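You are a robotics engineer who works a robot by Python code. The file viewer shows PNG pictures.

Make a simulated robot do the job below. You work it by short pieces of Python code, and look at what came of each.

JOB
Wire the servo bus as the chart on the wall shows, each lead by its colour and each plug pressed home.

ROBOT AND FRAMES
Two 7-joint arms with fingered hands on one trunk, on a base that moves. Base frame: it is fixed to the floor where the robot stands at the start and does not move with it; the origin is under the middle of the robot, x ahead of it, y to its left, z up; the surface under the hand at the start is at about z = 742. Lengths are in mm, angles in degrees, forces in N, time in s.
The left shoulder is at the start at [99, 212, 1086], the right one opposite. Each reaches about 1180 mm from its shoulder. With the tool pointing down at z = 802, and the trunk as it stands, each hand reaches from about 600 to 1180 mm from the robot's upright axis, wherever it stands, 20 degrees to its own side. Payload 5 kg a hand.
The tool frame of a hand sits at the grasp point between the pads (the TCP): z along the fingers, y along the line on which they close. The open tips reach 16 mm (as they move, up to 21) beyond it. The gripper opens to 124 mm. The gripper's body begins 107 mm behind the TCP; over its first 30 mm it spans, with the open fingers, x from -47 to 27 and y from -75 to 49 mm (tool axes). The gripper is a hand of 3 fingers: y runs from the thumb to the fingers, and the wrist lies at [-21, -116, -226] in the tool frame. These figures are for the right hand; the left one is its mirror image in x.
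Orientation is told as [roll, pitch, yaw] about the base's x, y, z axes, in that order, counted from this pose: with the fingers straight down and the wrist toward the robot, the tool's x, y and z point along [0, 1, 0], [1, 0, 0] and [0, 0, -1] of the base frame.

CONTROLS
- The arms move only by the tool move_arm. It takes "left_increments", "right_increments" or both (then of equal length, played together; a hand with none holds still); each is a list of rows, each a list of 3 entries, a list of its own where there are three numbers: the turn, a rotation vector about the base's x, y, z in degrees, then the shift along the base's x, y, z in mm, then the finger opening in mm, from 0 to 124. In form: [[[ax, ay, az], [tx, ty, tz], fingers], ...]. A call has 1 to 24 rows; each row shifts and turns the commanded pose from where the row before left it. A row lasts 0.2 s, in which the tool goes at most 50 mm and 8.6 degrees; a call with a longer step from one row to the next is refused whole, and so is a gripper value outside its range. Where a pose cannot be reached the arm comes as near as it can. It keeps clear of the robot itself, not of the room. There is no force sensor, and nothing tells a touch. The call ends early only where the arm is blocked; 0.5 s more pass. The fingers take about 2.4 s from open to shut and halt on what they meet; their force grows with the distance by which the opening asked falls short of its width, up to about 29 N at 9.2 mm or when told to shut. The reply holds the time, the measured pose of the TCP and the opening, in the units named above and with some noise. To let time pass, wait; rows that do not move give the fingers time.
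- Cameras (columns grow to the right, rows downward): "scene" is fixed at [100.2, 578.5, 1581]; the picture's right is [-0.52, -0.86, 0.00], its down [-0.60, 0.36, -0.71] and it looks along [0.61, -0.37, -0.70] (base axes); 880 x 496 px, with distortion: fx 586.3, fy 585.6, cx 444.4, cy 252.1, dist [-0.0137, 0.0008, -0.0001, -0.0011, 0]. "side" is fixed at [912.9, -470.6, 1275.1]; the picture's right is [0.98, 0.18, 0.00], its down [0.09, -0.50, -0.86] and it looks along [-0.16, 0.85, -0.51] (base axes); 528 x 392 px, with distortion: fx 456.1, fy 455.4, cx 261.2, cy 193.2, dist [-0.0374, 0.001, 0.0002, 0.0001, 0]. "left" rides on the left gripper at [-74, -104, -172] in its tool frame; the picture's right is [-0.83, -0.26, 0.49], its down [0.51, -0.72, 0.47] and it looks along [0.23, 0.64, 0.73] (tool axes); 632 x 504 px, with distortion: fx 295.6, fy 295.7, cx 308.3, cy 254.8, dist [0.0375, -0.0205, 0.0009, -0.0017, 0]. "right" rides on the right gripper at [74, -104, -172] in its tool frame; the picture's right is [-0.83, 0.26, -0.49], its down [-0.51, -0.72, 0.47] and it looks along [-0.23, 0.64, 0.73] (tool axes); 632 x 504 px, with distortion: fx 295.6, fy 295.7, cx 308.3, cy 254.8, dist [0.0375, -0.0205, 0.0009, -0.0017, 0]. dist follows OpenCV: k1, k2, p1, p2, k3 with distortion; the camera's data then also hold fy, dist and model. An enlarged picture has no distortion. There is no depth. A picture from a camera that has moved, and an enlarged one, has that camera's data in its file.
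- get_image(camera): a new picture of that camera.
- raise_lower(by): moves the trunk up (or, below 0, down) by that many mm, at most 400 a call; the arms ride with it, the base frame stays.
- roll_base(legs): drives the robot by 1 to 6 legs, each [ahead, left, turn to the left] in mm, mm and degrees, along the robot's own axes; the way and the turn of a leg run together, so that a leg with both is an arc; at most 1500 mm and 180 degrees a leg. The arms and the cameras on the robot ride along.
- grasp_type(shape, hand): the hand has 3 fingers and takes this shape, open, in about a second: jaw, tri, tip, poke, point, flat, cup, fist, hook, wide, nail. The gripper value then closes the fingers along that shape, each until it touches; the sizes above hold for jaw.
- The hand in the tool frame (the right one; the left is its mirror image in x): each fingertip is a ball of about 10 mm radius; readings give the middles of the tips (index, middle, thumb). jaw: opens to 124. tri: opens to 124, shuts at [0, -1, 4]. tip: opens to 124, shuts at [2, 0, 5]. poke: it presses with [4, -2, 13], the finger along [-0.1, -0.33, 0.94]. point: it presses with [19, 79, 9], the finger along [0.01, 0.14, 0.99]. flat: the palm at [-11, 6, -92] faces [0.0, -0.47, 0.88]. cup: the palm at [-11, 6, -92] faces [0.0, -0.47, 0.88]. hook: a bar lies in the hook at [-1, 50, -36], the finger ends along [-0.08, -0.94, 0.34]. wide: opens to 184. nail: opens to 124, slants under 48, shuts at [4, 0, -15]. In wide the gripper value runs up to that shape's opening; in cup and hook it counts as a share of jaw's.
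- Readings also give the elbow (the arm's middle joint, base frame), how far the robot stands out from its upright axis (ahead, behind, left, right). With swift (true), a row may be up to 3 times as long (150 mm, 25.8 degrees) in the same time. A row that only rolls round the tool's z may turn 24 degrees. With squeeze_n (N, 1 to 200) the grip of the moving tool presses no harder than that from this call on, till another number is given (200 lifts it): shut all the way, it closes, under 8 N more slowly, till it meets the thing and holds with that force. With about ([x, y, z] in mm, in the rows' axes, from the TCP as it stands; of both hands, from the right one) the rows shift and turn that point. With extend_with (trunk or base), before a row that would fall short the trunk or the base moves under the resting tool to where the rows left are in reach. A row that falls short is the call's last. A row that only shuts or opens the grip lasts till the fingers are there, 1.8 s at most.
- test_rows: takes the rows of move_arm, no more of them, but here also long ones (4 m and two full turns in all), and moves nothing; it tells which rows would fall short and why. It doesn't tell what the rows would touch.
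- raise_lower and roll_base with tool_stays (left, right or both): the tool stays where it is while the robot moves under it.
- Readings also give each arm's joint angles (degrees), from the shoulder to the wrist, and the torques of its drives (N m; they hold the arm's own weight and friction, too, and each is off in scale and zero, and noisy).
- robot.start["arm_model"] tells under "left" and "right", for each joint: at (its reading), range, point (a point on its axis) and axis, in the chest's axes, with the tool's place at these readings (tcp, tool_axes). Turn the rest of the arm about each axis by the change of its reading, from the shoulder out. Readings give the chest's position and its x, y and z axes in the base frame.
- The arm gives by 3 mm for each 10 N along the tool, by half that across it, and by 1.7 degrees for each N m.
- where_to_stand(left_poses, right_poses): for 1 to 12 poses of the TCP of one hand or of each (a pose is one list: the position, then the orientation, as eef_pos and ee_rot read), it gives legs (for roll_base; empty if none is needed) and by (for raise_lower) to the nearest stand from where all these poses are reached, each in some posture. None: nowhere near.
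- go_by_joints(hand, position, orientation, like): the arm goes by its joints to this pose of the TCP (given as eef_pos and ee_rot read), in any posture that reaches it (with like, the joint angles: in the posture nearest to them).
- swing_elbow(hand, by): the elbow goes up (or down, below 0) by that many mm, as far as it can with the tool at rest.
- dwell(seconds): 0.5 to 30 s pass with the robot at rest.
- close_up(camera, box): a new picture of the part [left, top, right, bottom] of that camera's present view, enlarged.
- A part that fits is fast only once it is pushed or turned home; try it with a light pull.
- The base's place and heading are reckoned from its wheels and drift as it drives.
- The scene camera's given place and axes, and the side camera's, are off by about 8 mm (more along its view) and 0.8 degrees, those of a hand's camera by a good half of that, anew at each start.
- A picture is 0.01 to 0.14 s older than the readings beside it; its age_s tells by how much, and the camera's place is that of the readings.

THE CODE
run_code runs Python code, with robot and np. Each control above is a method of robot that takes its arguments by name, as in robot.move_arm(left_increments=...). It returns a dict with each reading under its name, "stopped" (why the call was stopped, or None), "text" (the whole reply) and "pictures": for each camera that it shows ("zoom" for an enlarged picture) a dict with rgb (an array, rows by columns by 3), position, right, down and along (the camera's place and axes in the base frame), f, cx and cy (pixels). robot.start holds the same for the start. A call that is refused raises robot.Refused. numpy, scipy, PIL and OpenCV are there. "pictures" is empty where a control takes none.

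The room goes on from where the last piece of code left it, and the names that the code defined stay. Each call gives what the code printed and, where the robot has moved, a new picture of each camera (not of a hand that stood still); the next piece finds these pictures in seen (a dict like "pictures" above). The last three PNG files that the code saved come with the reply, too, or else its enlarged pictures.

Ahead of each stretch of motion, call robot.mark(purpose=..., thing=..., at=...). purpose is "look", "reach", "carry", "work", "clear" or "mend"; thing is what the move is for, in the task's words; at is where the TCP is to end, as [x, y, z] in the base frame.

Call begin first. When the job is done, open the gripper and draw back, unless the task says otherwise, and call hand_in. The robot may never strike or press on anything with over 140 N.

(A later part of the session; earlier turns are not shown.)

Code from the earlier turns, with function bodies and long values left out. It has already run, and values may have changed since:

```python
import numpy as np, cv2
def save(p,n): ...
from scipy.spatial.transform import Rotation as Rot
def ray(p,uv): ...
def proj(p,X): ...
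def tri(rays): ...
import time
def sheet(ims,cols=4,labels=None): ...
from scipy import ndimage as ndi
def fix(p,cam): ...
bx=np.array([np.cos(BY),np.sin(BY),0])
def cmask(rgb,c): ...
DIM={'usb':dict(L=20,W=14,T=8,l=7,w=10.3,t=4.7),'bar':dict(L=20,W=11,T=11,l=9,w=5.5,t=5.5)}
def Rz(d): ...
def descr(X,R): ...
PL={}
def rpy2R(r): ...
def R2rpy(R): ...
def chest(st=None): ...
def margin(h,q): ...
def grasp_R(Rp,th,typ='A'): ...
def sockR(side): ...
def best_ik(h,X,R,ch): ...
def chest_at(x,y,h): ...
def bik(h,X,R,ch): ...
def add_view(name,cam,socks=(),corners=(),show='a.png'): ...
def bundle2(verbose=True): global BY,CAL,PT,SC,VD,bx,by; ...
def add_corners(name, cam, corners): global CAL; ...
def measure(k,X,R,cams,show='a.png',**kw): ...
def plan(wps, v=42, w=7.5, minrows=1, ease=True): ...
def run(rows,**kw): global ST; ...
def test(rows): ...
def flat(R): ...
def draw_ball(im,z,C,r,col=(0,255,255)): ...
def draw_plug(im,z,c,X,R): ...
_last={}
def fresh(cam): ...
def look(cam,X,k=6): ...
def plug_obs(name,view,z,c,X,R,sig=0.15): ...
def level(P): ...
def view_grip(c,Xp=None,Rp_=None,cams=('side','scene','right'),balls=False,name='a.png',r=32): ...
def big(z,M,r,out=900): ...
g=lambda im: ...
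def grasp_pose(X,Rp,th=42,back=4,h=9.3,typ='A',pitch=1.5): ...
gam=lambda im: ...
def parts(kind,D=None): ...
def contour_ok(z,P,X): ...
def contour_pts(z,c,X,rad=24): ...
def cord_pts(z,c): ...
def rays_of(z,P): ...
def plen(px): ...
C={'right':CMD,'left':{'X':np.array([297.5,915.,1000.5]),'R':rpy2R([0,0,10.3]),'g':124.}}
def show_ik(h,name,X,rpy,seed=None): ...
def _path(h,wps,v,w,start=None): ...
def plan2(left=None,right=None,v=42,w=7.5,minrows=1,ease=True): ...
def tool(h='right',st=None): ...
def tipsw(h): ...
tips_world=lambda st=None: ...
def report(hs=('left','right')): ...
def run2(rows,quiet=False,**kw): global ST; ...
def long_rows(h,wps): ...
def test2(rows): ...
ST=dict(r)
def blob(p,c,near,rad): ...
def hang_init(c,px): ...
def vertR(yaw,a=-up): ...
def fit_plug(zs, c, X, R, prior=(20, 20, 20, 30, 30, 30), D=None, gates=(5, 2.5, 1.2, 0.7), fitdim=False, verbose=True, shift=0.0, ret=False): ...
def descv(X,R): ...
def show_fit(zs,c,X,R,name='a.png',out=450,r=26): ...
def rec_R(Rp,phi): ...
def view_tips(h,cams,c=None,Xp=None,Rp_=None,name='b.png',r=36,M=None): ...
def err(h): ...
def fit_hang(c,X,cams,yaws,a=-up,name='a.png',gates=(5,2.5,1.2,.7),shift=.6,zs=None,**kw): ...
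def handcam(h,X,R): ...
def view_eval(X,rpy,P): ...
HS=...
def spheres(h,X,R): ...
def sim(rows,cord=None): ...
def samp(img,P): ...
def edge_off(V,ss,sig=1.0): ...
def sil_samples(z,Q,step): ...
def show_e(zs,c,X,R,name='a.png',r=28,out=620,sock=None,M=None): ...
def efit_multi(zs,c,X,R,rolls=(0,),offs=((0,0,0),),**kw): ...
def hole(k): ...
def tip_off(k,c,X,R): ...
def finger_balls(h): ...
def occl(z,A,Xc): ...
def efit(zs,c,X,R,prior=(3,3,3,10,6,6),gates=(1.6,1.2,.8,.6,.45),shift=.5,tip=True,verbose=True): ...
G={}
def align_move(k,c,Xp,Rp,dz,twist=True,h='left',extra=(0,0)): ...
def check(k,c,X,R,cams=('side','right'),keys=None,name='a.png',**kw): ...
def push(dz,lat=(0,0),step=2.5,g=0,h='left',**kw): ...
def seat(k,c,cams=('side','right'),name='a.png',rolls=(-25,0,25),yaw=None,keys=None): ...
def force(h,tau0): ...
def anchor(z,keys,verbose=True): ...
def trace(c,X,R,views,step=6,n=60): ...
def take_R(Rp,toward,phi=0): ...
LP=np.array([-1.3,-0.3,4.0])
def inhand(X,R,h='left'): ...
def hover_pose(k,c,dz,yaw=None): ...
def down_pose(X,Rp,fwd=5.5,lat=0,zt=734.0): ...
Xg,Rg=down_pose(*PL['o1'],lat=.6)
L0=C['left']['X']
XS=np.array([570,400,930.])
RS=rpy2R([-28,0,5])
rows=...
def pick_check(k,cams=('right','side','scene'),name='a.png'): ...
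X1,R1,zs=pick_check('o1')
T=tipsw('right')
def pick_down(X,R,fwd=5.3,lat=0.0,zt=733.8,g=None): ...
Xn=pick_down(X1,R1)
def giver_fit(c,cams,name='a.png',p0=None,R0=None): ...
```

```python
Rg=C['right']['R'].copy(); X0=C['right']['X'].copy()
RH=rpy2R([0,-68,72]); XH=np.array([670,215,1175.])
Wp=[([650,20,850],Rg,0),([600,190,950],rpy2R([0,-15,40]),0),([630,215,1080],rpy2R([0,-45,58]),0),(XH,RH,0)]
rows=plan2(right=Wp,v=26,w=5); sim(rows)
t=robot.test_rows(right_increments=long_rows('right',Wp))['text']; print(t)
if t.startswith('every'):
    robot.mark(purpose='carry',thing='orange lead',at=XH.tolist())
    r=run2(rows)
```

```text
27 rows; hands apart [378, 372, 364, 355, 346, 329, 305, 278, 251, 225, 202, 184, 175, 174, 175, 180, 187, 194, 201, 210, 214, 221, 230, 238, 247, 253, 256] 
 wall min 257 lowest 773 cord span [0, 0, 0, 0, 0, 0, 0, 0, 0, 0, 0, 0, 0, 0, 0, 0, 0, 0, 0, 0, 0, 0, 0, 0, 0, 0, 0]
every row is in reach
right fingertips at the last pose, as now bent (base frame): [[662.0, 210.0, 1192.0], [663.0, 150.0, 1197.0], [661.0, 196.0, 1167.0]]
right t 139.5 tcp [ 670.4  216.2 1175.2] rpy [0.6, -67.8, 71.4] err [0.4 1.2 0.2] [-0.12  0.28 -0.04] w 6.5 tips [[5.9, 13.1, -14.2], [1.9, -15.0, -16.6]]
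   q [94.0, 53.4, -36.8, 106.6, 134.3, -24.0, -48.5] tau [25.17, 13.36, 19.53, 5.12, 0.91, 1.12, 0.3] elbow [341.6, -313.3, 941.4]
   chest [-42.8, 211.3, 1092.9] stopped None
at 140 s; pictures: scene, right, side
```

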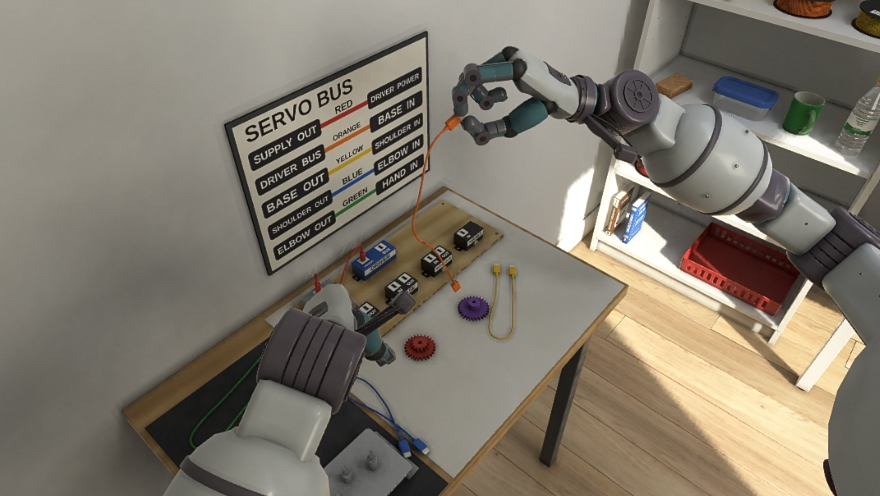

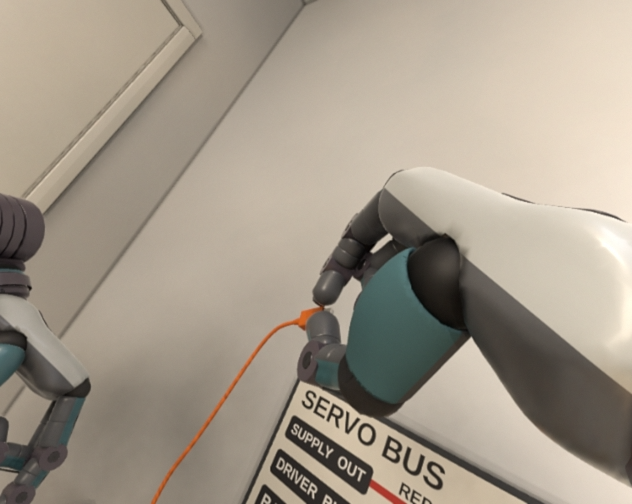

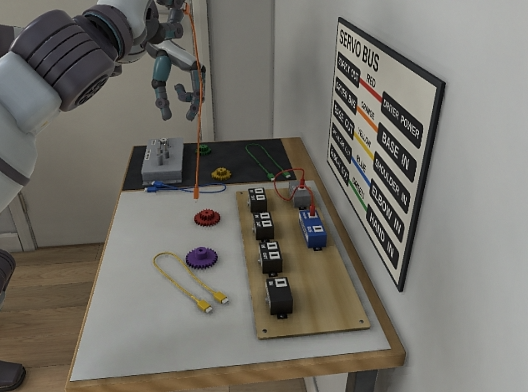

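```python
Xt,Rt=tool('right'); Xe=Xt+Rt@np.array([10,-1,-9.])
za=[look(c,Xe) for c in('right','scene')]
save(sheet([gam(big(z,Xe,int(30*z['f']/np.linalg.norm(Xe-z['position'])),600)['rgb']) for z in za],2),'b.png')
def find_hang(c,guess,cams=('scene','side','left'),rad=70):
    rs=[]
    for cam in cams:
        _last.pop(cam,None); p=fix(fresh(cam),cam); uv=proj(p,guess)[0]; m=cmask(p['rgb'],c)
        w=ndi.gaussian_filter(m.astype(float),2.0); yy,xx=np.mgrid[:m.shape[0],:m.shape[1]]; s=p['f']/np.linalg.norm(guess-p['position'])
        w=w*((xx-uv[0])**2+(yy-uv[1])**2<(rad*s)**2); v,u=np.unravel_index(w.argmax(),w.shape); rs.append(ray(p,(u,v)))
    X,e=tri(rs); print('found',X,np.round(e,1)); return X
Xh=find_hang('o',np.array([650,220,840.]))
time.sleep(1); Xh=find_hang('o',Xh)
zs=[look(c,Xh) for c in('scene','side','left')]
save(sheet([gam(big(z,Xh,int(30*z['f']/np.linalg.norm(Xh-z['position'])),450)['rgb']) for z in zs],3),'a.png')
```

```text
found [661.73 257.71 853.61] [0.7 0.7 1.1]
found [662.69 257.65 853.13] [1.  0.5 0.8]
at 144 s; pictures: b.png, a.png
```

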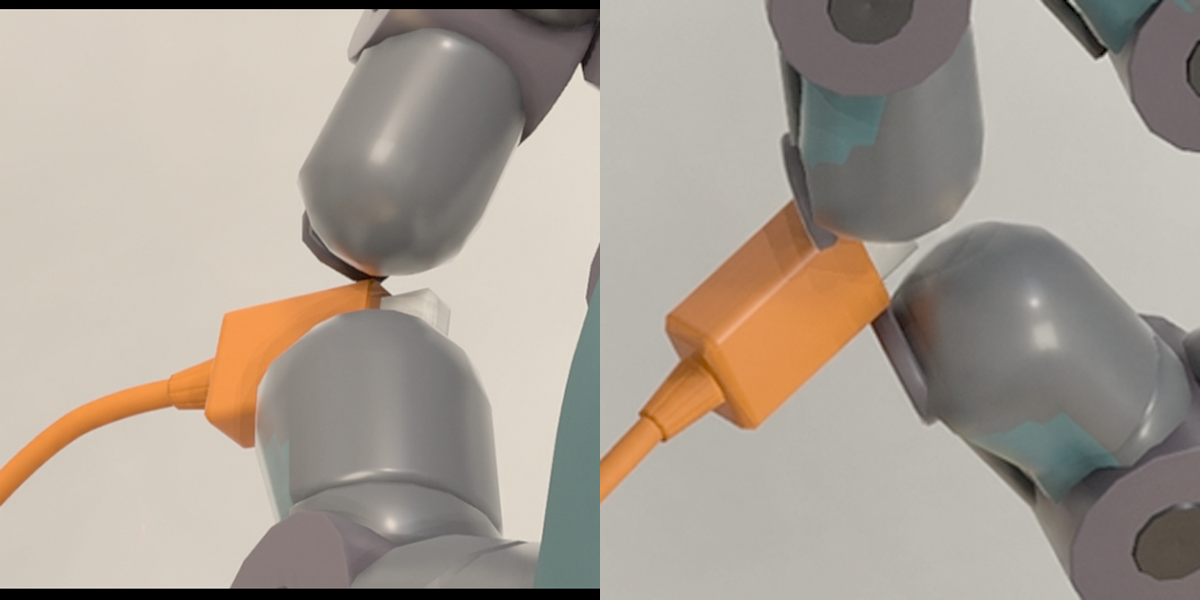

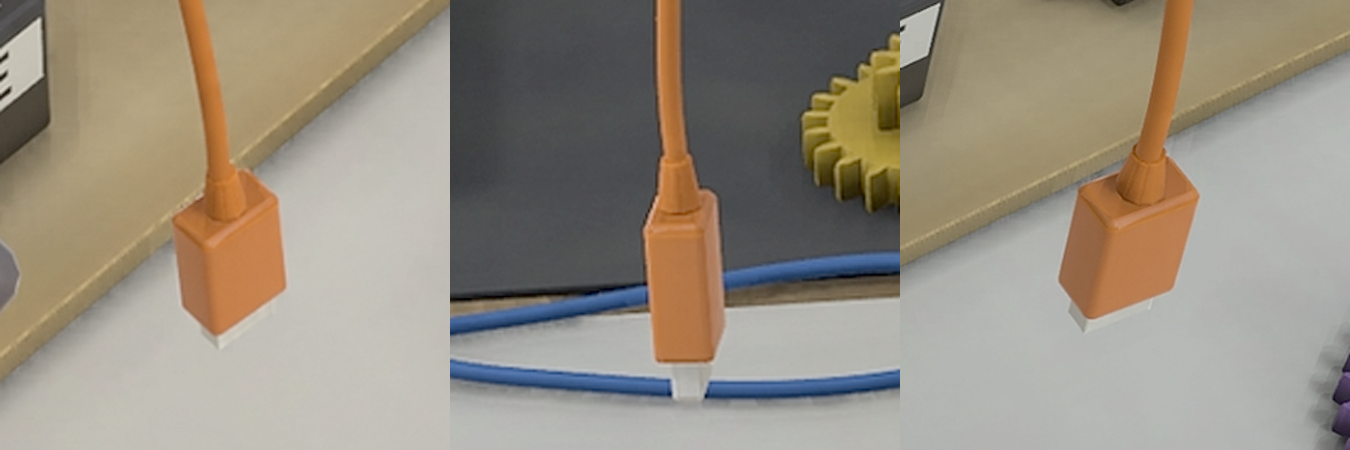

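```python
import inspect
print(Xh,[z['cam'] for z in zs])
Xc,Rc,zs2=fit_hang('o',Xh,('scene','side','left'),yaws=range(-180,0,20),zs=zs)
```

```text
[662.69 257.65 853.13] ['scene', 'side', 'left']
  n [112, 119, 120] rms [0.12 0.07 0.09]  shift [ 0.01  0.01  0.01 -0.01  0.64 -1.  ]
[664.   256.22 845.96] axis [ 0.03 -0.08 -1.  ] tilt 5.2  w-yaw -80.8
at 144 s; pictures: a.png
```

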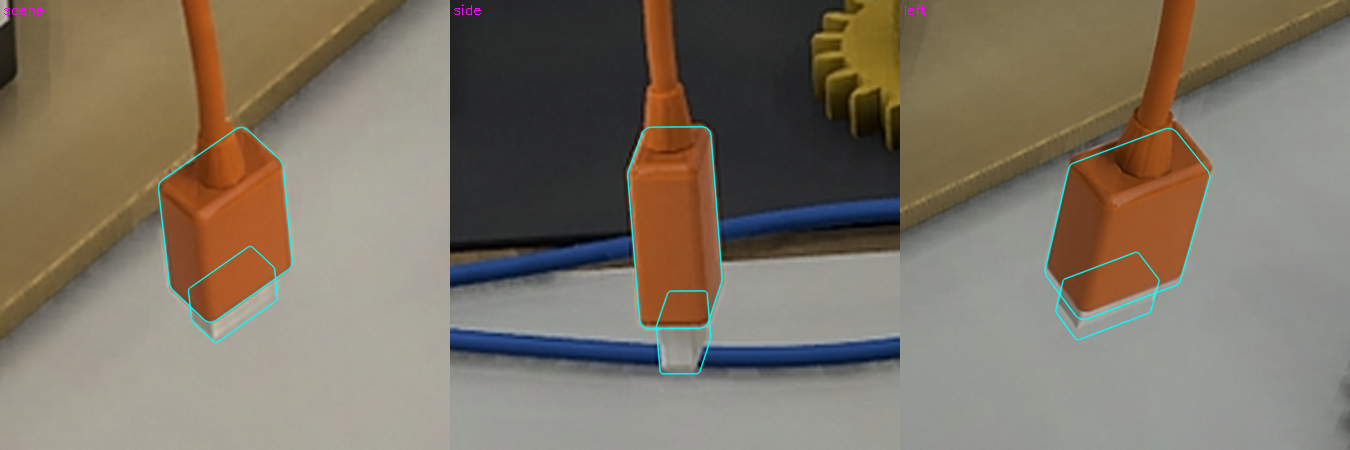

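```python
ch=chest()
Xo,Ro=Xc.copy(),Rc.copy()
def ikR(h,name,X,R,seed=None): return show_ik(h,name,X,R2rpy(R),seed)
for phi in (20,25,30):
    Rl=rec_R(Ro,phi); P=Xo-5.5*Ro[:,0]-Rl@LP; print(phi,P,R2rpy(Rl)); ikR('left','B',P,Rl)
Rx=vertR(9.2,Ro[:,0])
for phi in (-28,28):
    Rl=rec_R(Rx,phi); P=Xo-5.5*Ro[:,0]-Rl@LP; print(phi,P,R2rpy(Rl)); ikR('left','A',P,Rl)
for k in('bus','bin','sin','hin','ein'):
  for phi in (-28,-15,0):
    Rl=rec_R(vertR(-72),phi); P=hole(k)+[0,0,20]; q=ikR('left','C %s %d'%(k,phi),P,Rl); A,ra=spheres('left',P,Rl); print('    wall',986-(A@bx+ra).max())
report()
```

```text
20 [666.3  257.08 854.82] [-18.79  -5.03 -80.81]
left B err 0.0 margin 30 [109.  18. -62.  68. 108. -85. -38.] elbow [358. 615. 961.] wrist [ 737.  404. 1050.]
25 [666.58 257.1  854.59] [-23.79  -5.03 -80.81]
left B err 0.0 margin 26 [110.  16. -62.  64. 111. -88. -38.] elbow [365. 601. 963.] wrist [ 754.  406. 1041.]
30 [666.84 257.12 854.33] [-28.79  -5.03 -80.81]
left B err 0.0 margin 23 [110.  14. -62.  59. 113. -91. -38.] elbow [371. 586. 964.] wrist [ 771.  408. 1031.]
-28 [664.08 256.35 855.63] [22.97 -1.2   9.31]
left A err 0.0 margin 18 [133.  13. -99.  96.  54. -96.  74.] elbow [ 388.  575. 1128.] wrist [ 556.  169. 1069.]
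28 [663.52 259.94 854.09] [-33.03  -1.2    9.31]
left A err 0.0 margin 34 [ 97.  32. -60. 109.  45. -67.  78.] elbow [266. 714. 892.] wrist [ 523.  380. 1029.]
left C bus -28 err 0.0 margin 31 [110.   8. -66.  56.  71. -53. -50.] elbow [385. 540. 963.] wrist [ 772.  329. 1009.]
    wall 53.374419438946234
left C bus -15 err 0.0 margin 24 [114.   2. -63.  40.  82. -63. -58.] elbow [402. 489. 990.] wrist [ 819.  344. 1023.]
    wall 39.215104711021354
left C bus 0 err 18.3 margin 19 [117.  -4. -61.  25.  90. -70. -61.] elbow [ 410.  445. 1019.] wrist [ 846.  363. 1024.]
    wall -19.993553247607338
left C bin -28 err 0.0 margin 44 [106.  22. -68.  83.  64. -56. -35.] elbow [336. 642. 935.] wrist [ 664.  355. 1009.]
    wall 148.09267651663822
left C bin -15 err 0.0 margin 41 [108.  18. -66.  74.  77. -63. -39.] elbow [352. 618. 947.] wrist [ 711.  370. 1023.]
    wall 133.93336178871334
left C bin 0 err 0.0 margin 36 [110.  13. -64.  60.  89. -73. -44.] elbow [373. 579. 962.] wrist [ 767.  388. 1025.]
    wall 74.72470383008465
left C sin -28 err 0.0 margin 33 [109.  11. -71.  74.  62. -55. -32.] elbow [375. 560. 948.] wrist [ 695.  260. 1009.]
    wall 148.07872736315846
left C sin -15 err 0.0 margin 30 [110.   7. -68.  63.  76. -61. -38.] elbow [387. 533. 962.] wrist [ 742.  275. 1023.]
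    wall 133.9194126352337
left C sin 0 err 0.0 margin 24 [113.   1. -65.  46.  88. -70. -45.] elbow [401. 484. 982.] wrist [ 798.  293. 1025.]
    wall 74.710754676605
left C hin -28 err 0.0 margin 21 [112.  -1. -73.  59.  63. -52. -33.] elbow [400. 463. 971.] wrist [ 726.  165. 1009.]
    wall 148.05520524879603
left C hin -15 err 0.0 margin 17 [114.  -6. -70.  47.  77. -58. -41.] elbow [406. 427. 990.] wrist [ 773.  180. 1023.]
    wall 133.89589052087115
left C hin 0 err 0.7 margin 4 [119. -19. -60.  14.  88. -68. -58.] elbow [ 403.  322. 1041.] wrist [ 828.  198. 1025.]
    wall 74.68723256224246
left C ein -28 err 0.0 margin 54 [103.  32. -65.  90.  69. -57. -40.] elbow [286. 713. 930.] wrist [ 633.  449. 1009.]
    wall 148.05520524879603
left C ein -15 err 0.0 margin 50 [105.  28. -63.  81.  81. -65. -43.] elbow [308. 690. 940.] wrist [ 680.  465. 1023.]
    wall 133.89589052087115
left C ein 0 err 0.0 margin 40 [108.  23. -62.  67.  92. -75. -45.] elbow [335. 655. 953.] wrist [ 736.  483. 1025.]
    wall 74.68723256224246
left t 139.5 tcp [570.5 399.2 932. ] rpy [-28.0, -0.2, 5.1] err [ 0.5 -0.8  2. ] [ 0.02 -0.2   0.1 ] w 31.0 tips [[-2.1, 26.3, 5.1], [-0.1, -26.1, 4.1]]
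   q [97.2, 48.7, -48.5, 120.6, 63.2, -74.0, 66.0] tau [31.66, 9.3, 14.5, 2.15, -0.14, 1.36, -0.11] elbow [174.4, 814.0, 934.3]
right t 139.5 tcp [ 670.4  216.2 1175.2] rpy [0.6, -67.8, 71.4] err [0.4 1.2 0.2] [-0.12  0.28 -0.04] w 6.5 tips [[5.9, 13.1, -14.2], [1.9, -15.0, -16.6]]
   q [94.0, 53.4, -36.8, 106.6, 134.3, -24.0, -48.5] tau [25.17, 13.36, 19.53, 5.12, 0.91, 1.12, 0.3] elbow [341.6, -313.3, 941.4]
   chest [-42.8, 211.3, 1092.9] stopped None
at 144 s; pictures: none, as the robot has not moved
```

```python
def cord_clear(rows,P0,P1,h='left'):
    X,R=C[h]['X'].copy(),C[h]['R'].copy(); L=np.linspace(P0,P1,60); out=[]
    for a,t,g in rows[h]:
        X=X+t; R=Rot.from_rotvec(np.radians(a)).as_matrix()@R; A,ra=spheres(h,X,R)
        out.append((np.linalg.norm(A[:,None]-L[None],axis=2)-ra[:,None]).min())
    print('cord clear',np.round(out).astype(int).tolist())
Rl=rec_R(Ro,28); Pl=Xo-5.5*Ro[:,0]-Rl@LP
l=np.cross(-Ro[:,0],Ro[:,1]); print(Pl,l)
wp=[(np.array([690,350,905.]),rpy2R([-28,-3,-48]),32),(Pl+48*l+[0,0,22]-12*Ro[:,1],Rl,32),(Pl+20*l+[0,0,7],Rl,31,2),(Pl,Rl,28,3)]
rows=plan2(left=wp)
sim(rows); cord_clear(rows,Xo+[0,0,-16],np.array([660,250,1170.])); test2(rows)
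```

```text
[666.74 257.11 854.44] [0.99 0.16 0.02]
19 rows; hands apart [254, 249, 245, 241, 236, 231, 226, 221, 216, 209, 202, 197, 195, 190, 186, 185, 184, 184, 184] 
 wall min 23 lowest 857 cord span [0, 0, 0, 0, 0, 0, 0, 0, 0, 0, 0, 0, 0, 0, 0, 0, 0, 0, 0]
cord clear [148, 137, 126, 115, 106, 98, 90, 82, 72, 62, 54, 47, 43, 30, 17, 10, 5, 3, 2]
every row is in reach
left fingertips at the last pose, as now bent (base frame): [[667.0, 231.0, 854.0], [702.0, 271.0, 900.0], [661.0, 282.0, 849.0]]
at 144 s; pictures: scene, side
```

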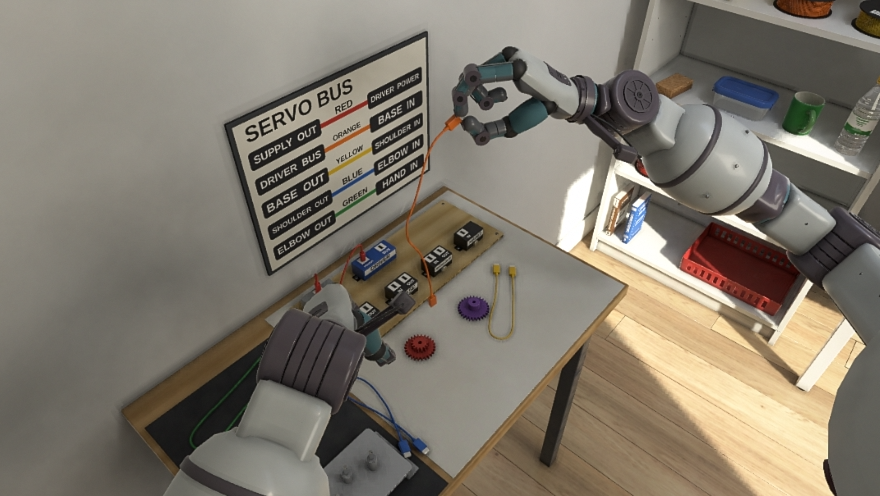

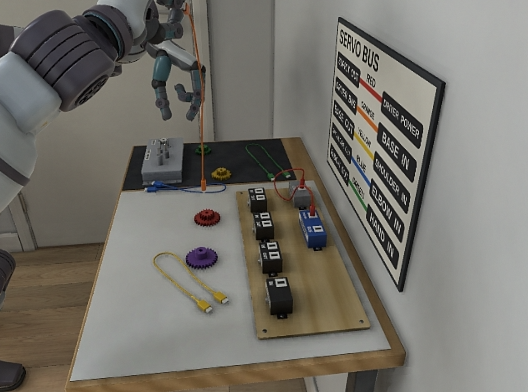

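```python
Rl=rec_R(Ro,25); Pl=Xo-5.5*Ro[:,0]-Rl@LP
wp=[(np.array([680,345,905.]),rpy2R([-25,-3,-50]),32),(Pl+40*l+[0,0,20]-14*Ro[:,1],Rl,32),(Pl+18*l+[0,0,7],Rl,31,2),(Pl,Rl,28,3)]
rows=plan2(left=wp)
sim(rows); cord_clear(rows,Xo+[0,0,-16],np.array([660,250,1170.]))
robot.mark(purpose='reach',thing='hanging plug of the orange lead',at=Pl.round().tolist())
r=run2(rows)
print('tips rel plug',(tipsw('left')[[0,2]]-Xo)@Ro)
zs=[look(k,Xo) for k in('scene','side','left')]
for z in zs: z['fb']=finger_balls('left')
X1,R1=efit_multi(zs,'o',Xo,Ro,shift=1.5); show_e(zs,'o',X1,R1,out=480)
view_tips('left',('scene','side','left'),'o',X1,R1)
print('tips rel plug',(tipsw('left')[[0,2]]-X1)@R1,[z['shift'] for z in zs])
```

```text
19 rows; hands apart [254, 250, 246, 238, 230, 224, 217, 211, 206, 200, 194, 191, 188, 183, 180, 180, 179, 179, 179] 
 wall min 41 lowest 858 cord span [0, 0, 0, 0, 0, 0, 0, 0, 0, 0, 0, 0, 0, 0, 0, 0, 0, 0, 0]
cord clear [148, 137, 125, 113, 102, 91, 81, 72, 63, 52, 45, 39, 34, 24, 15, 9, 5, 3, 2]
left t 147.6 tcp [667.6 256.8 854.9] rpy [-23.7, -5.0, -80.6] err [ 1.02 -0.3   0.31] [ 0.05 -0.09  0.22] w 29.1 tips [[-1.3, 24.4, 4.7], [0.1, -25.0, 4.2]]
   q [105.5, 13.1, -53.3, 63.3, 102.6, -92.9, -37.1] tau [48.64, 0.83, 11.56, 8.57, 1.86, 0.37, -0.07] elbow [361.2, 579.9, 934.0]
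   chest [-43.4, 210.7, 1095.0] stopped None
tips rel plug [[ -5.1   25.2   -0.76]
 [ -4.99 -24.21  -2.06]]
  efit [('scene', 11, 0.07, 0.09), ('scene', 10, 0.48, 0.48), ('scene', 1, 0.04, 0.04), ('side', 11, -0.02, 0.07), ('left', 57, 0.01, 0.02)] sd [0.13 0.4  0.25 0.43 0.23 1.8 ] score 67
[664.15 257.75 846.24] axis [ 0.05 -0.19 -0.98] tilt 11.5  w-yaw -81.7
tips rel plug [[ -1.7   27.    -0.69]
 [ -7.09 -22.12  -1.39]] [array([0.01, 0.01, 0.01]), array([-0.01, -0.  , -0.  ]), array([-0.17,  1.05, -1.09])]
at 148 s; pictures: scene, left, side, a.png, b.png
```

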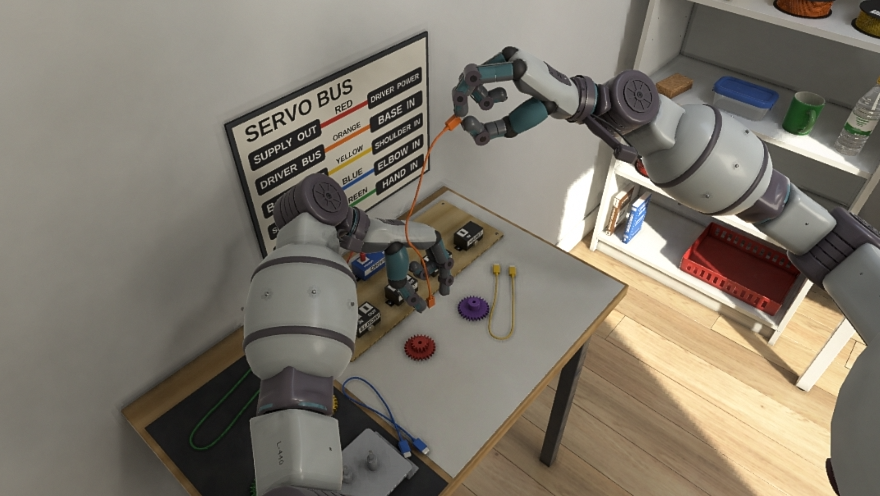

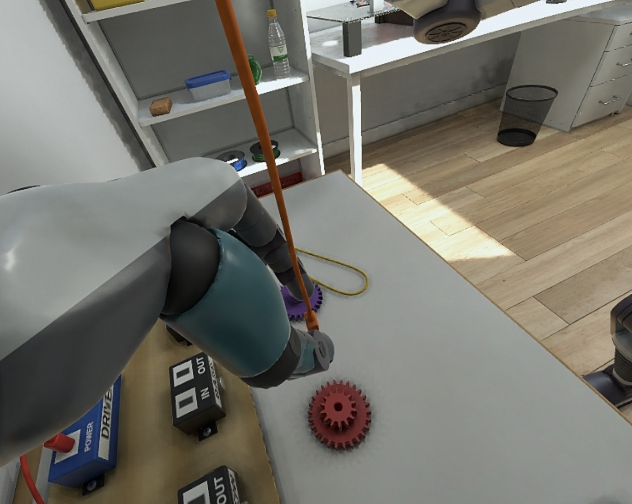

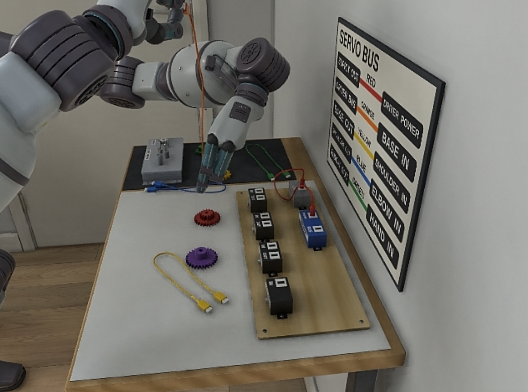

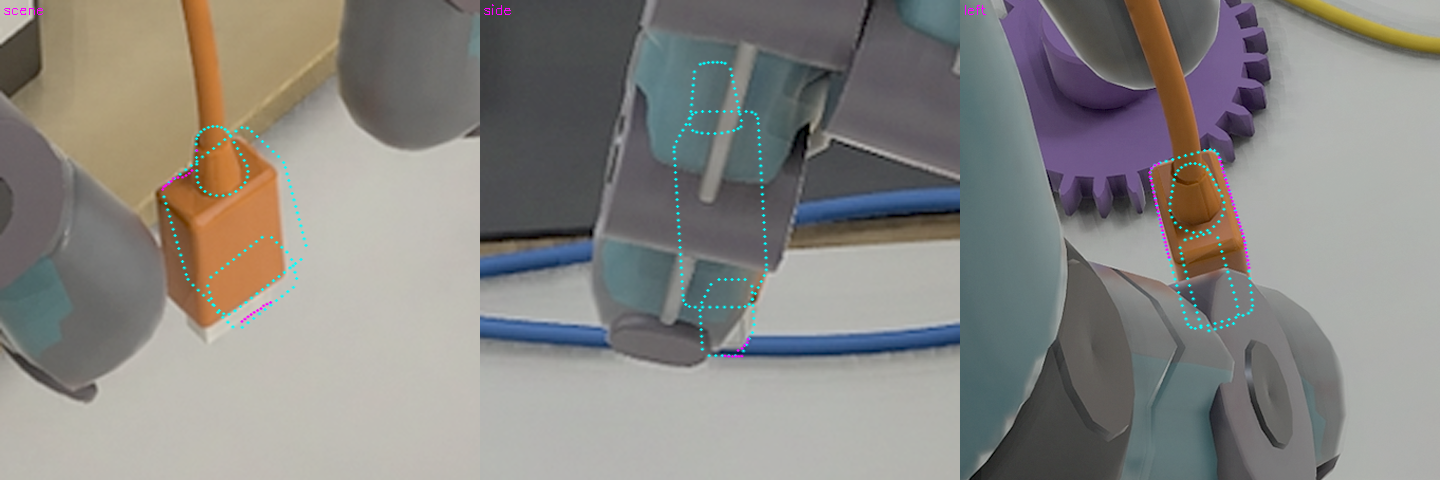

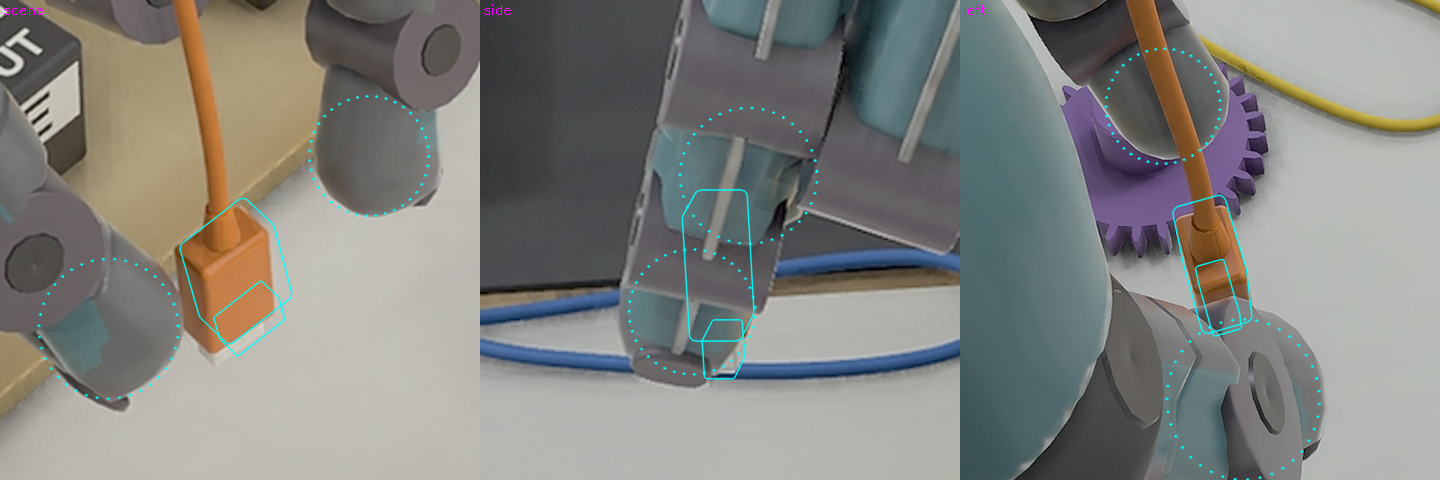

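```python
z2=[zs[0],zs[2]]
X1,R1=fit_plug(z2,'o',Xo,Ro,prior=(2,2,4,5,2,2),gates=(3,2,1.2,.7,.5),shift=1.2); print(descv(X1,R1),[z['shift'] for z in z2]); show_fit(z2,'o',X1,R1)
print('tips rel plug',(tipsw('left')[[0,2]]-X1)@R1)
print(tool('right'),ST['right_gripper_width'])
P=tool('right')[0]
save(sheet([gam(big(look('scene',P),P,45*6*586//700//1,600)['rgb'])],1),'b.png')
```

```text
n [104, 169] rms [0.17 0.07]  shift [-0.   -0.    1.04 -0.56]
[665.06 259.09 843.9 ] axis [ 0.03 -0.07 -1.  ] tilt 4.6  w-yaw -80.6 [array([0., 0., 0.]), array([-1.12, -0.29,  0.24])]
tips rel plug [[ -7.22  27.96   0.79]
 [ -6.62 -21.44  -0.65]]
(array([ 670.1,  216.2, 1175. ]), array([[-0.95,  0.12,  0.29],
       [ 0.31,  0.36,  0.88],
       [ 0.  ,  0.93, -0.38]])) 6.3
at 148 s; pictures: a.png, b.png
```

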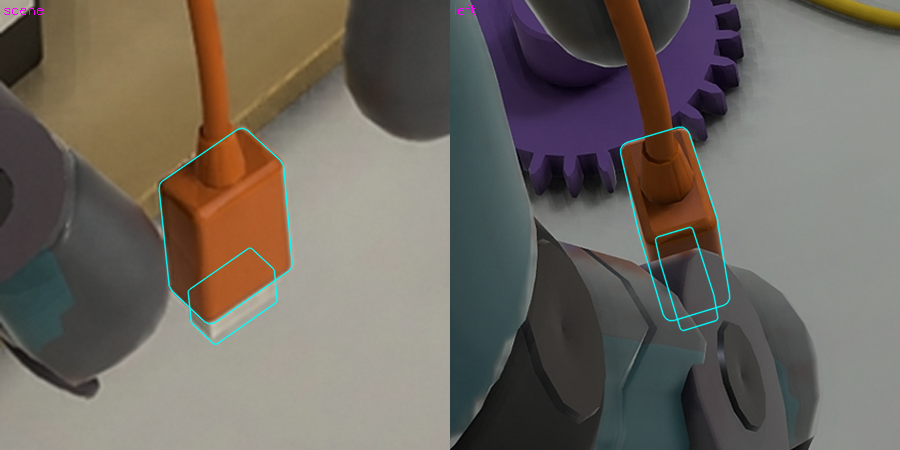

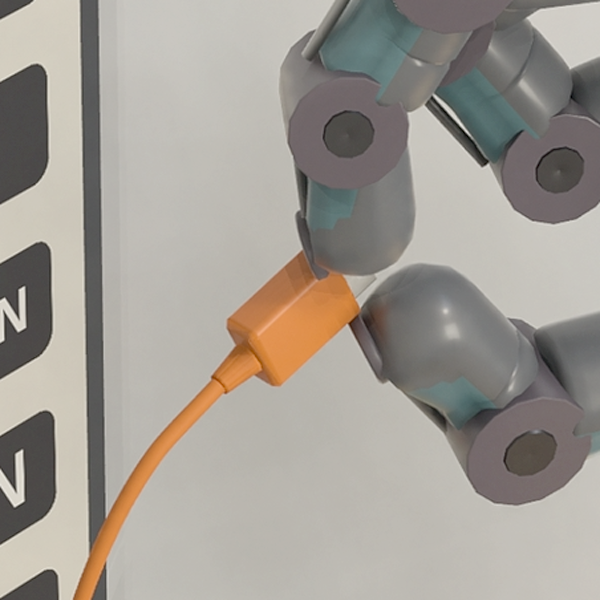

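```python
dR=Rot.from_rotvec(np.radians(-4)*R1[:,0]).as_matrix()
Pn=C['left']['X']+1.4*R1[:,0]-3.0*R1[:,1]; Rn=dR@C['left']['R']
rows=plan2(left=[(Pn,Rn,17,2)]); rows['left']+=[[[0,0,0],[0,0,0],0]]
robot.mark(purpose='reach',thing='hanging plug of the orange lead',at=Pn.round().tolist())
r=run2(rows,squeeze_n=13)
Xt,Rt=tool('left'); T=tipsw('left'); Xe=(T[0]+T[2])/2+5.6*R1[:,0]
zs=[look(k,Xe) for k in('scene','side','left')]
z2=[zs[0],zs[2]]
X2,R2=fit_plug(z2,'o',Xe,R1,prior=(2,2,4,15,5,5),gates=(3,2,1.2,.7,.5),shift=1.2); print(descv(X2,R2),[z['shift'] for z in z2]); show_fit(zs,'o',X2,R2)
print('tips rel plug',(tipsw('left')[[0,2]]-X2)@R2, 'right w',ST['right_gripper_width'])
```

```text
left t 149.8 tcp [666.  259.5 852. ] rpy [-23.9, -5.3, -76.6] err [-0.14 -0.45 -0.96] [-0.15 -0.25  0.22] w 7.4 tips [[-2.5, 12.9, 4.8], [1.1, -14.9, 3.0]]
   q [104.3, 14.7, -52.6, 66.0, 101.8, -90.3, -33.5] tau [46.7, 0.51, 13.05, 7.29, 1.81, 0.46, -0.1] elbow [353.4, 591.2, 927.7]
   chest [-43.4, 210.7, 1095.0] stopped None
  n [53, 37] rms [0.15 0.08]  shift [-0.   -0.    0.78 -0.18]
[663.43 259.71 847.39] axis [ 0.03 -0.1  -0.99] tilt 6.2  w-yaw -84.4 [array([0., 0., 0.]), array([-0.79, -0.11,  0.02])]
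tips rel plug [[ -0.92  14.25  -0.15]
 [ -1.53 -13.83  -0.37]] right w 6.1
at 150 s; pictures: scene, left, side, a.png
```

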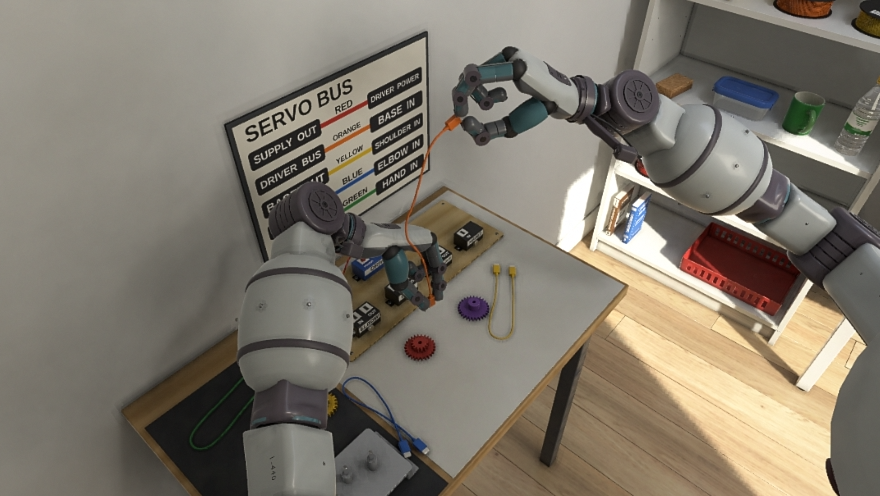

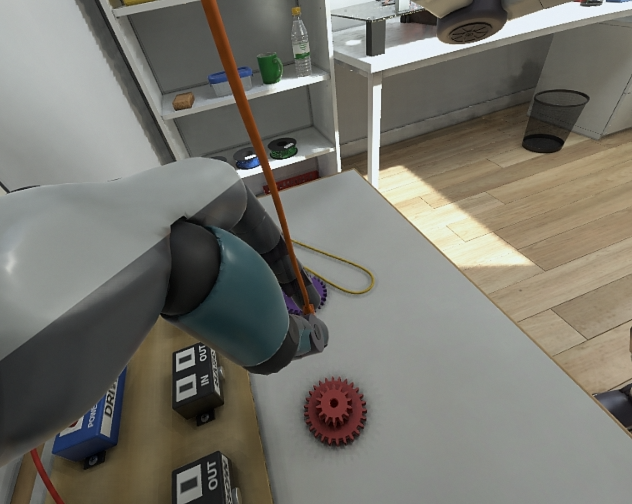

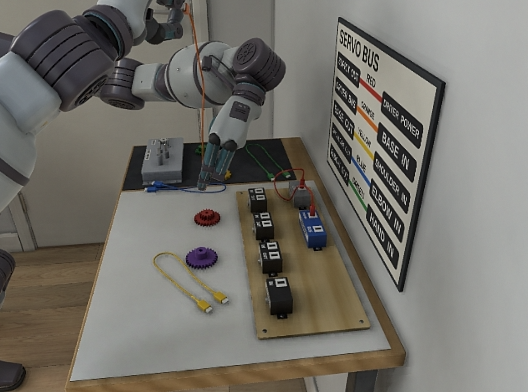

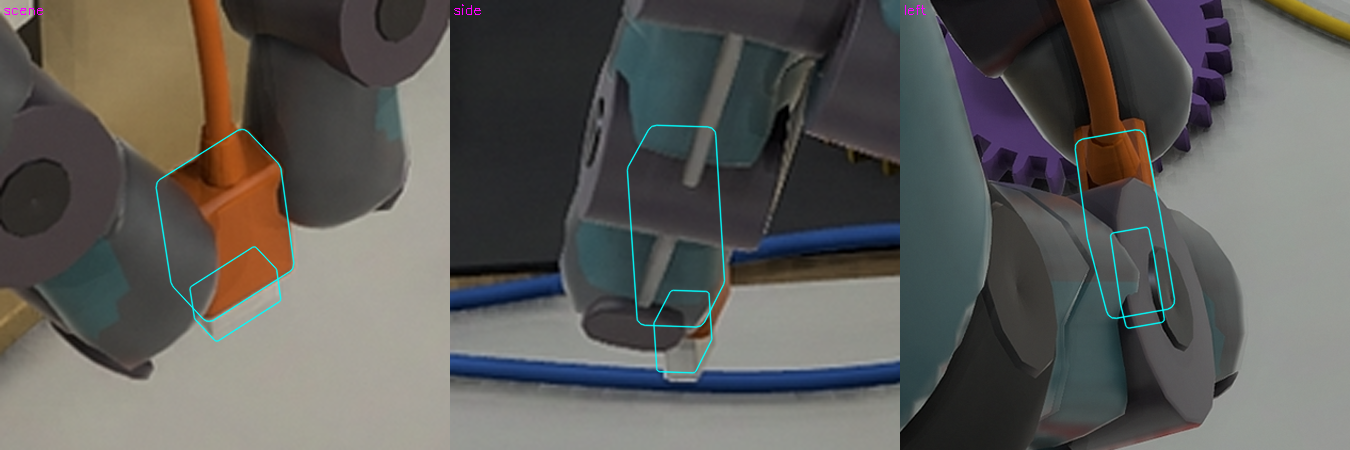

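```python
T=tipsw('right'); M=(T[0]+T[2])/2
ims=[]
for cam in('scene','right'):
    z=look(cam,M,6); s=z['f']/np.linalg.norm(M-z['position']); b=big(z,M,int(26*s),700); ims.append(gam(b['rgb']))
save(sheet(ims,2),'a.png')
X2,R2=efit_multi(zs,'o',X2+[0,0,-1],R2,shift=1.2,offs=((0,0,0),(0,0,-1),(0,1,-1),(1,0,-1)),prior=(2,2,2,5,3,3)); show_e(zs,'o',X2,R2,out=480,name='b.png')
print('tips rel plug',(tipsw('left')[[0,2]]-X2)@R2)
```

```text
efit [('scene', 47, -0.0, 0.11), ('scene', 15, 0.09, 0.09), ('scene', 1, 0.07, 0.07), ('side', 33, 0.17, 0.19), ('left', 5, -0.09, 0.09)] sd [0.11 0.07 0.09 0.96 0.46 0.28] score 48
[664.15 259.33 846.6 ] axis [ 0.02 -0.11 -0.99] tilt 6.3  w-yaw -83.2
tips rel plug [[ -1.74  13.88   0.81]
 [ -2.41 -14.2    0.01]]
at 150 s; pictures: a.png, b.png
```

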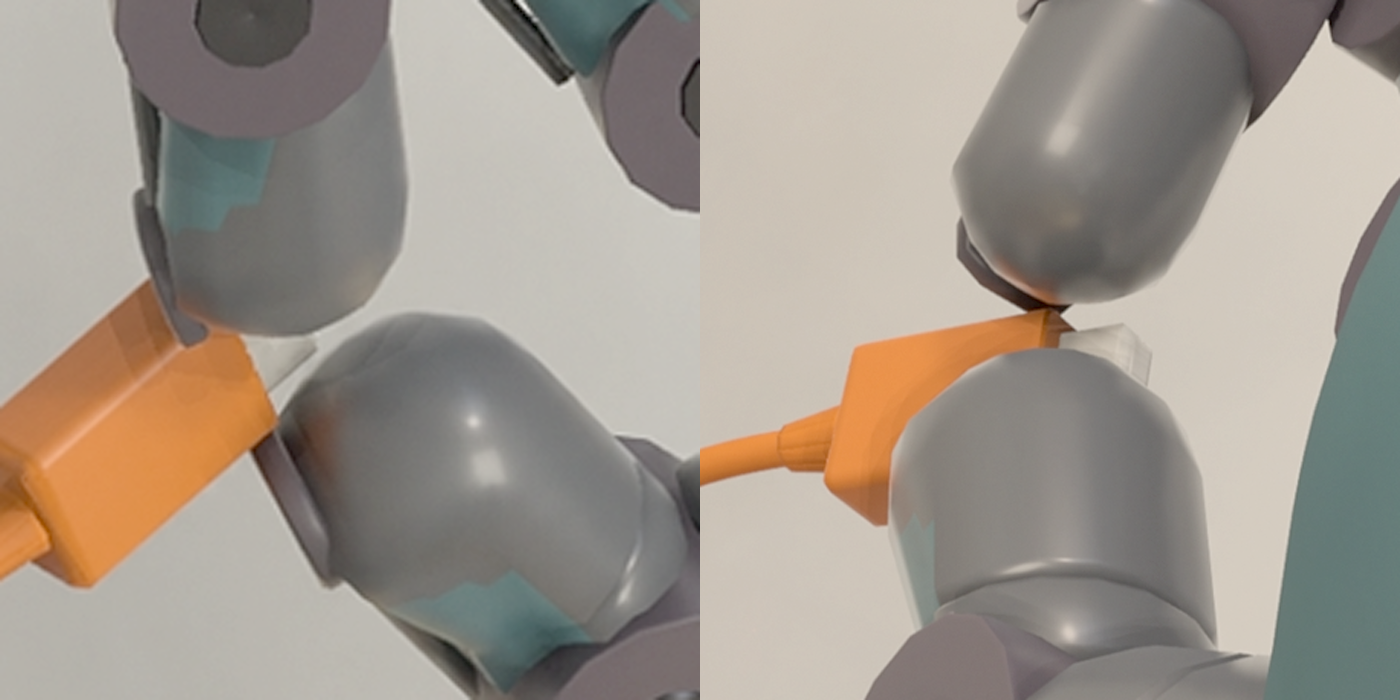

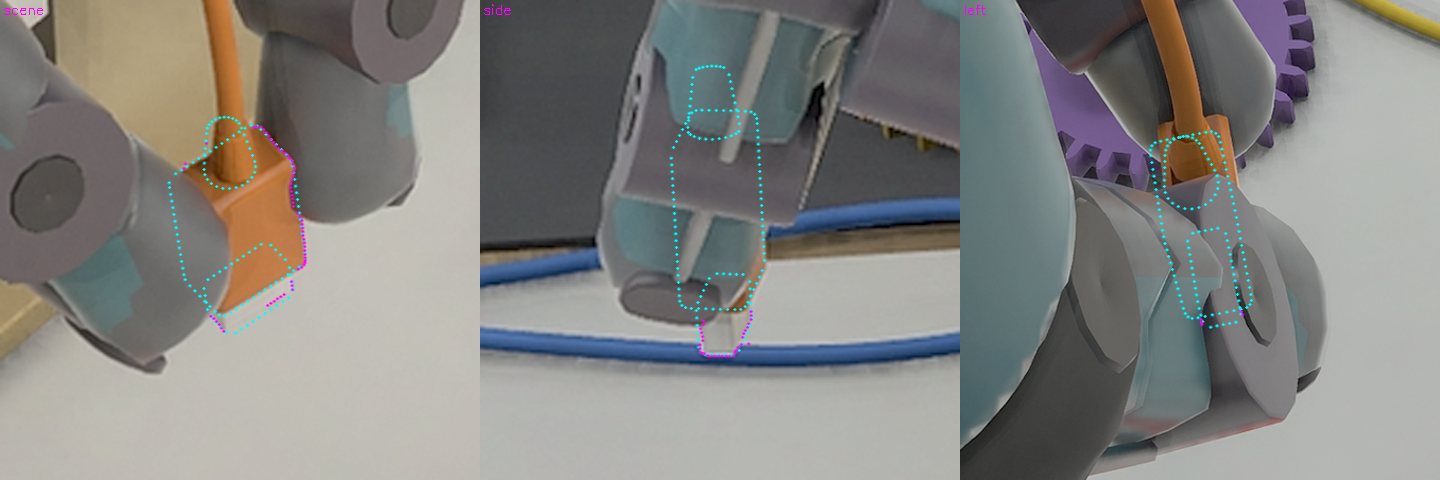

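```python
inhand(X2,R2); print(G['pt'],G['Rt'])
Ph,Rh=hover_pose('bus','o',7); print(Ph,R2rpy(Rh))
for X,rp in(((780,50,905),(0,-28,30)),((790,60,900),(0,-25,28)),((770,70,890),(0,-28,25)),((800,70,900),(0,-25,35))): view_eval(X,rp,hole('bus')+[0,0,8])
Rmid=Rz(-35)@Rh
rows=plan2(left=[(np.array([745,262,868.]),Rmid,0),(Ph-50*bx+[0,0,48],Rh,0),(Ph+[0,0,16],Rh,0),(Ph,Rh,0,1.5)],
           right=[(np.array([700,130,1020.]),rpy2R([0,-45,50]),0),(np.array([785,60,900.]),rpy2R([0,-26,29]),0)],v=36)
sim(rows,cord=[('left',[0,0,-15]),('right',[20,0,-5])]); test2(rows)
```

```text
[ 0.49 -0.76  5.64] [[ 0.4  -0.11 -0.91]
 [ 0.02  0.99 -0.12]
 [ 0.92  0.03  0.4 ]]
[890.79 247.46 808.31] [-23.58   0.96  24.58]
(780, 50, 905) (0, -28, 30) px [193.11 250.06] dist 429 elev 31 az(from front) 18 cord span 234
(790, 60, 900) (0, -25, 28) px [192.7  244.33] dist 412 elev 33 az(from front) 17 cord span 218
(770, 70, 890) (0, -28, 25) px [199.38 246.75] dist 413 elev 30 az(from front) 12 cord span 218
(800, 70, 900) (0, -25, 35) px [209.78 254.46] dist 409 elev 33 az(from front) 20 cord span 208
19 rows; hands apart [180, 174, 166, 161, 159, 155, 147, 137, 127, 118, 109, 96, 83, 72, 70, 89, 97, 101, 103] 
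 wall min 8 lowest 812 cord span [305, 289, 272, 256, 242, 230, 219, 211, 204, 200, 196, 191, 189, 189, 197, 226, 230, 228, 226]
every row is in reach
left fingertips at the last pose, as now bent (base frame): [[905.0, 248.0, 806.0], [873.0, 280.0, 862.0], [878.0, 240.0, 807.0]]
right fingertips at the last pose, as now bent (base frame): [[787.0, 69.0, 917.0], [762.0, 34.0, 960.0], [766.0, 54.0, 908.0]]
at 150 s; pictures: scene, side
```

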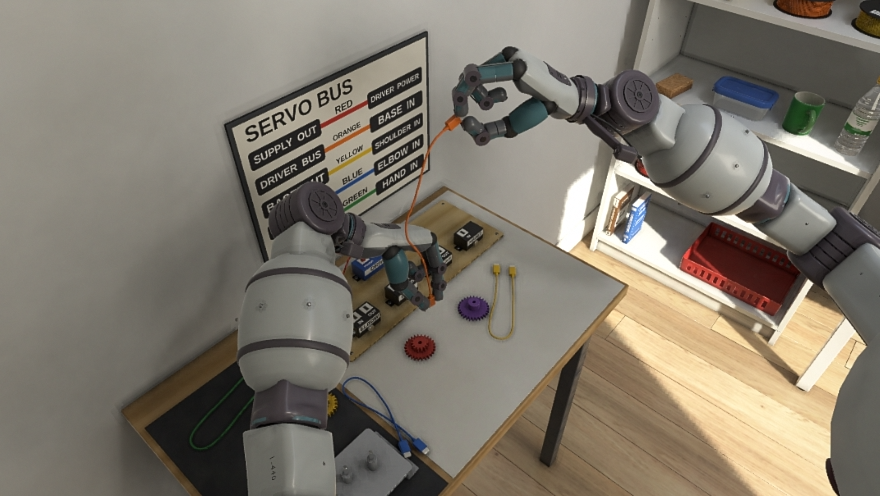

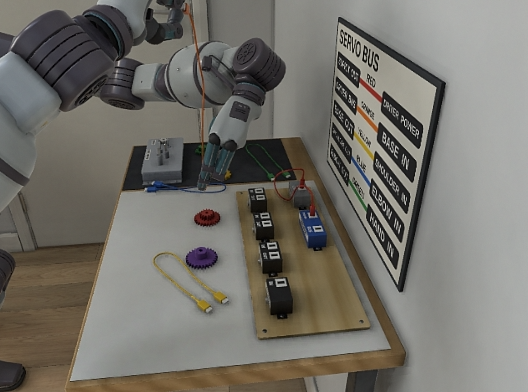

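```python
def wall_rows(rows,h='left'):
    X,R=C[h]['X'].copy(),C[h]['R'].copy(); out=[]
    for a,t,g in rows[h]:
        X=X+t; R=Rot.from_rotvec(np.radians(a)).as_matrix()@R; A,ra=spheres(h,X,R); d=986-(A@bx+ra); out.append((int(d.min()),int(d.argmin())))
    print(out)
wall_rows(rows); print(HS)
A,ra=spheres('left',hole('pow')+[0,0,25],rpy2R([-28,0,18])); print((986-(A@bx+ra)).min())
```

```text
[(94, 13), (105, 13), (117, 13), (129, 13), (140, 13), (150, 13), (153, 8), (143, 8), (133, 8), (124, 8), (114, 8), (103, 8), (90, 8), (72, 5), (51, 5), (15, 5), (7, 5), (7, 5), (7, 5)]
[[   4.   14.  -15.   11.]
 [   4.   38.  -24.   13.]
 [   4.  -14.  -16.   12.]
 [   4.  -40.  -34.   16.]
 [   2.  -50.  -70.   20.]
 [   4.   42.  -55.   14.]
 [ -13.    0.  -36.   13.]
 [ -13.   35.  -36.   15.]
 [  -5.   25.  -95.   28.]
 [  -5.  -45. -100.   30.]
 [ -10.  -10. -120.   38.]
 [ -10.  -45. -150.   40.]
 [ -15.  -80. -180.   45.]
 [ -21. -116. -226.   62.]
 [  74. -104. -172.   22.]
 [  40. -104. -185.   16.]]
6.9525990252163865
at 150 s; pictures: none, as the robot has not moved
```

```python
robot.mark(purpose='carry',thing='orange lead plug to DRIVER BUS',at=Ph.round().tolist())
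r=run2(rows)
Xp,Rp=check('bus','o',*G['exp'],keys=['bus'],rolls=(-12,0,12)); TAU0=np.array(ST['left_joint torques'])
```

```text
left t 154.1 tcp [890.9 248.5 808.5] rpy [-23.4, 0.9, 24.4] err [0.11 1.04 0.19] [ 0.19  0.02 -0.19] w 5.8 tips [[-2.5, 12.9, 4.8], [0.5, -15.4, 3.9]]
   q [107.1, 8.3, -63.5, 63.2, 38.1, -66.0, 72.7] tau [49.91, 0.08, 12.89, 8.25, -0.42, 1.03, 0.1] elbow [379.0, 540.7, 940.0]
right t 154.1 tcp [784.7  60.7 899.2] rpy [0.2, -25.9, 29.2] err [-0.3  0.7 -0.8] [0.11 0.17 0.29] w 6.0 tips [[5.8, 12.3, -13.1], [3.3, -15.5, -16.6]]
   q [115.1, 66.0, -79.7, 105.7, 52.7, -34.4, 37.9] tau [23.9, 8.65, 23.93, 2.24, -0.72, 1.18, 0.41] elbow [304.0, -369.1, 1044.9]
   chest [-43.5, 210.7, 1095.5] stopped None
anchor side 0.11 -0.08 mm n 41 mad 0.12 px
coarse right [2.   1.33]
anchor right 0.13 0.71 mm n 33 mad 0.16 px
  efit [('side', 25, -0.01, 0.05), ('side', 35, -0.15, 0.2), ('side', 12, 0.02, 0.12), ('right', 7, 0.02, 0.14), ('right', 6, 0.23, 0.4)] sd [0.06 0.15 0.13 1.1  0.41 0.23] score 40
[890.83 249.22 799.46] axis [-0.03  0.08 -1.  ] tilt 4.9  w-yaw 15.3
tip rel. socket (bx,by,up): 1.13 4.95 3.56  axis lean (bx,by) deg: -0.3 4.9  twist -2.7
in tool [4.21 0.38 8.03] [0.47 0.02 0.88] [-0.15  0.99  0.06]
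at 154 s; pictures: scene, right, left, side, a.png
```

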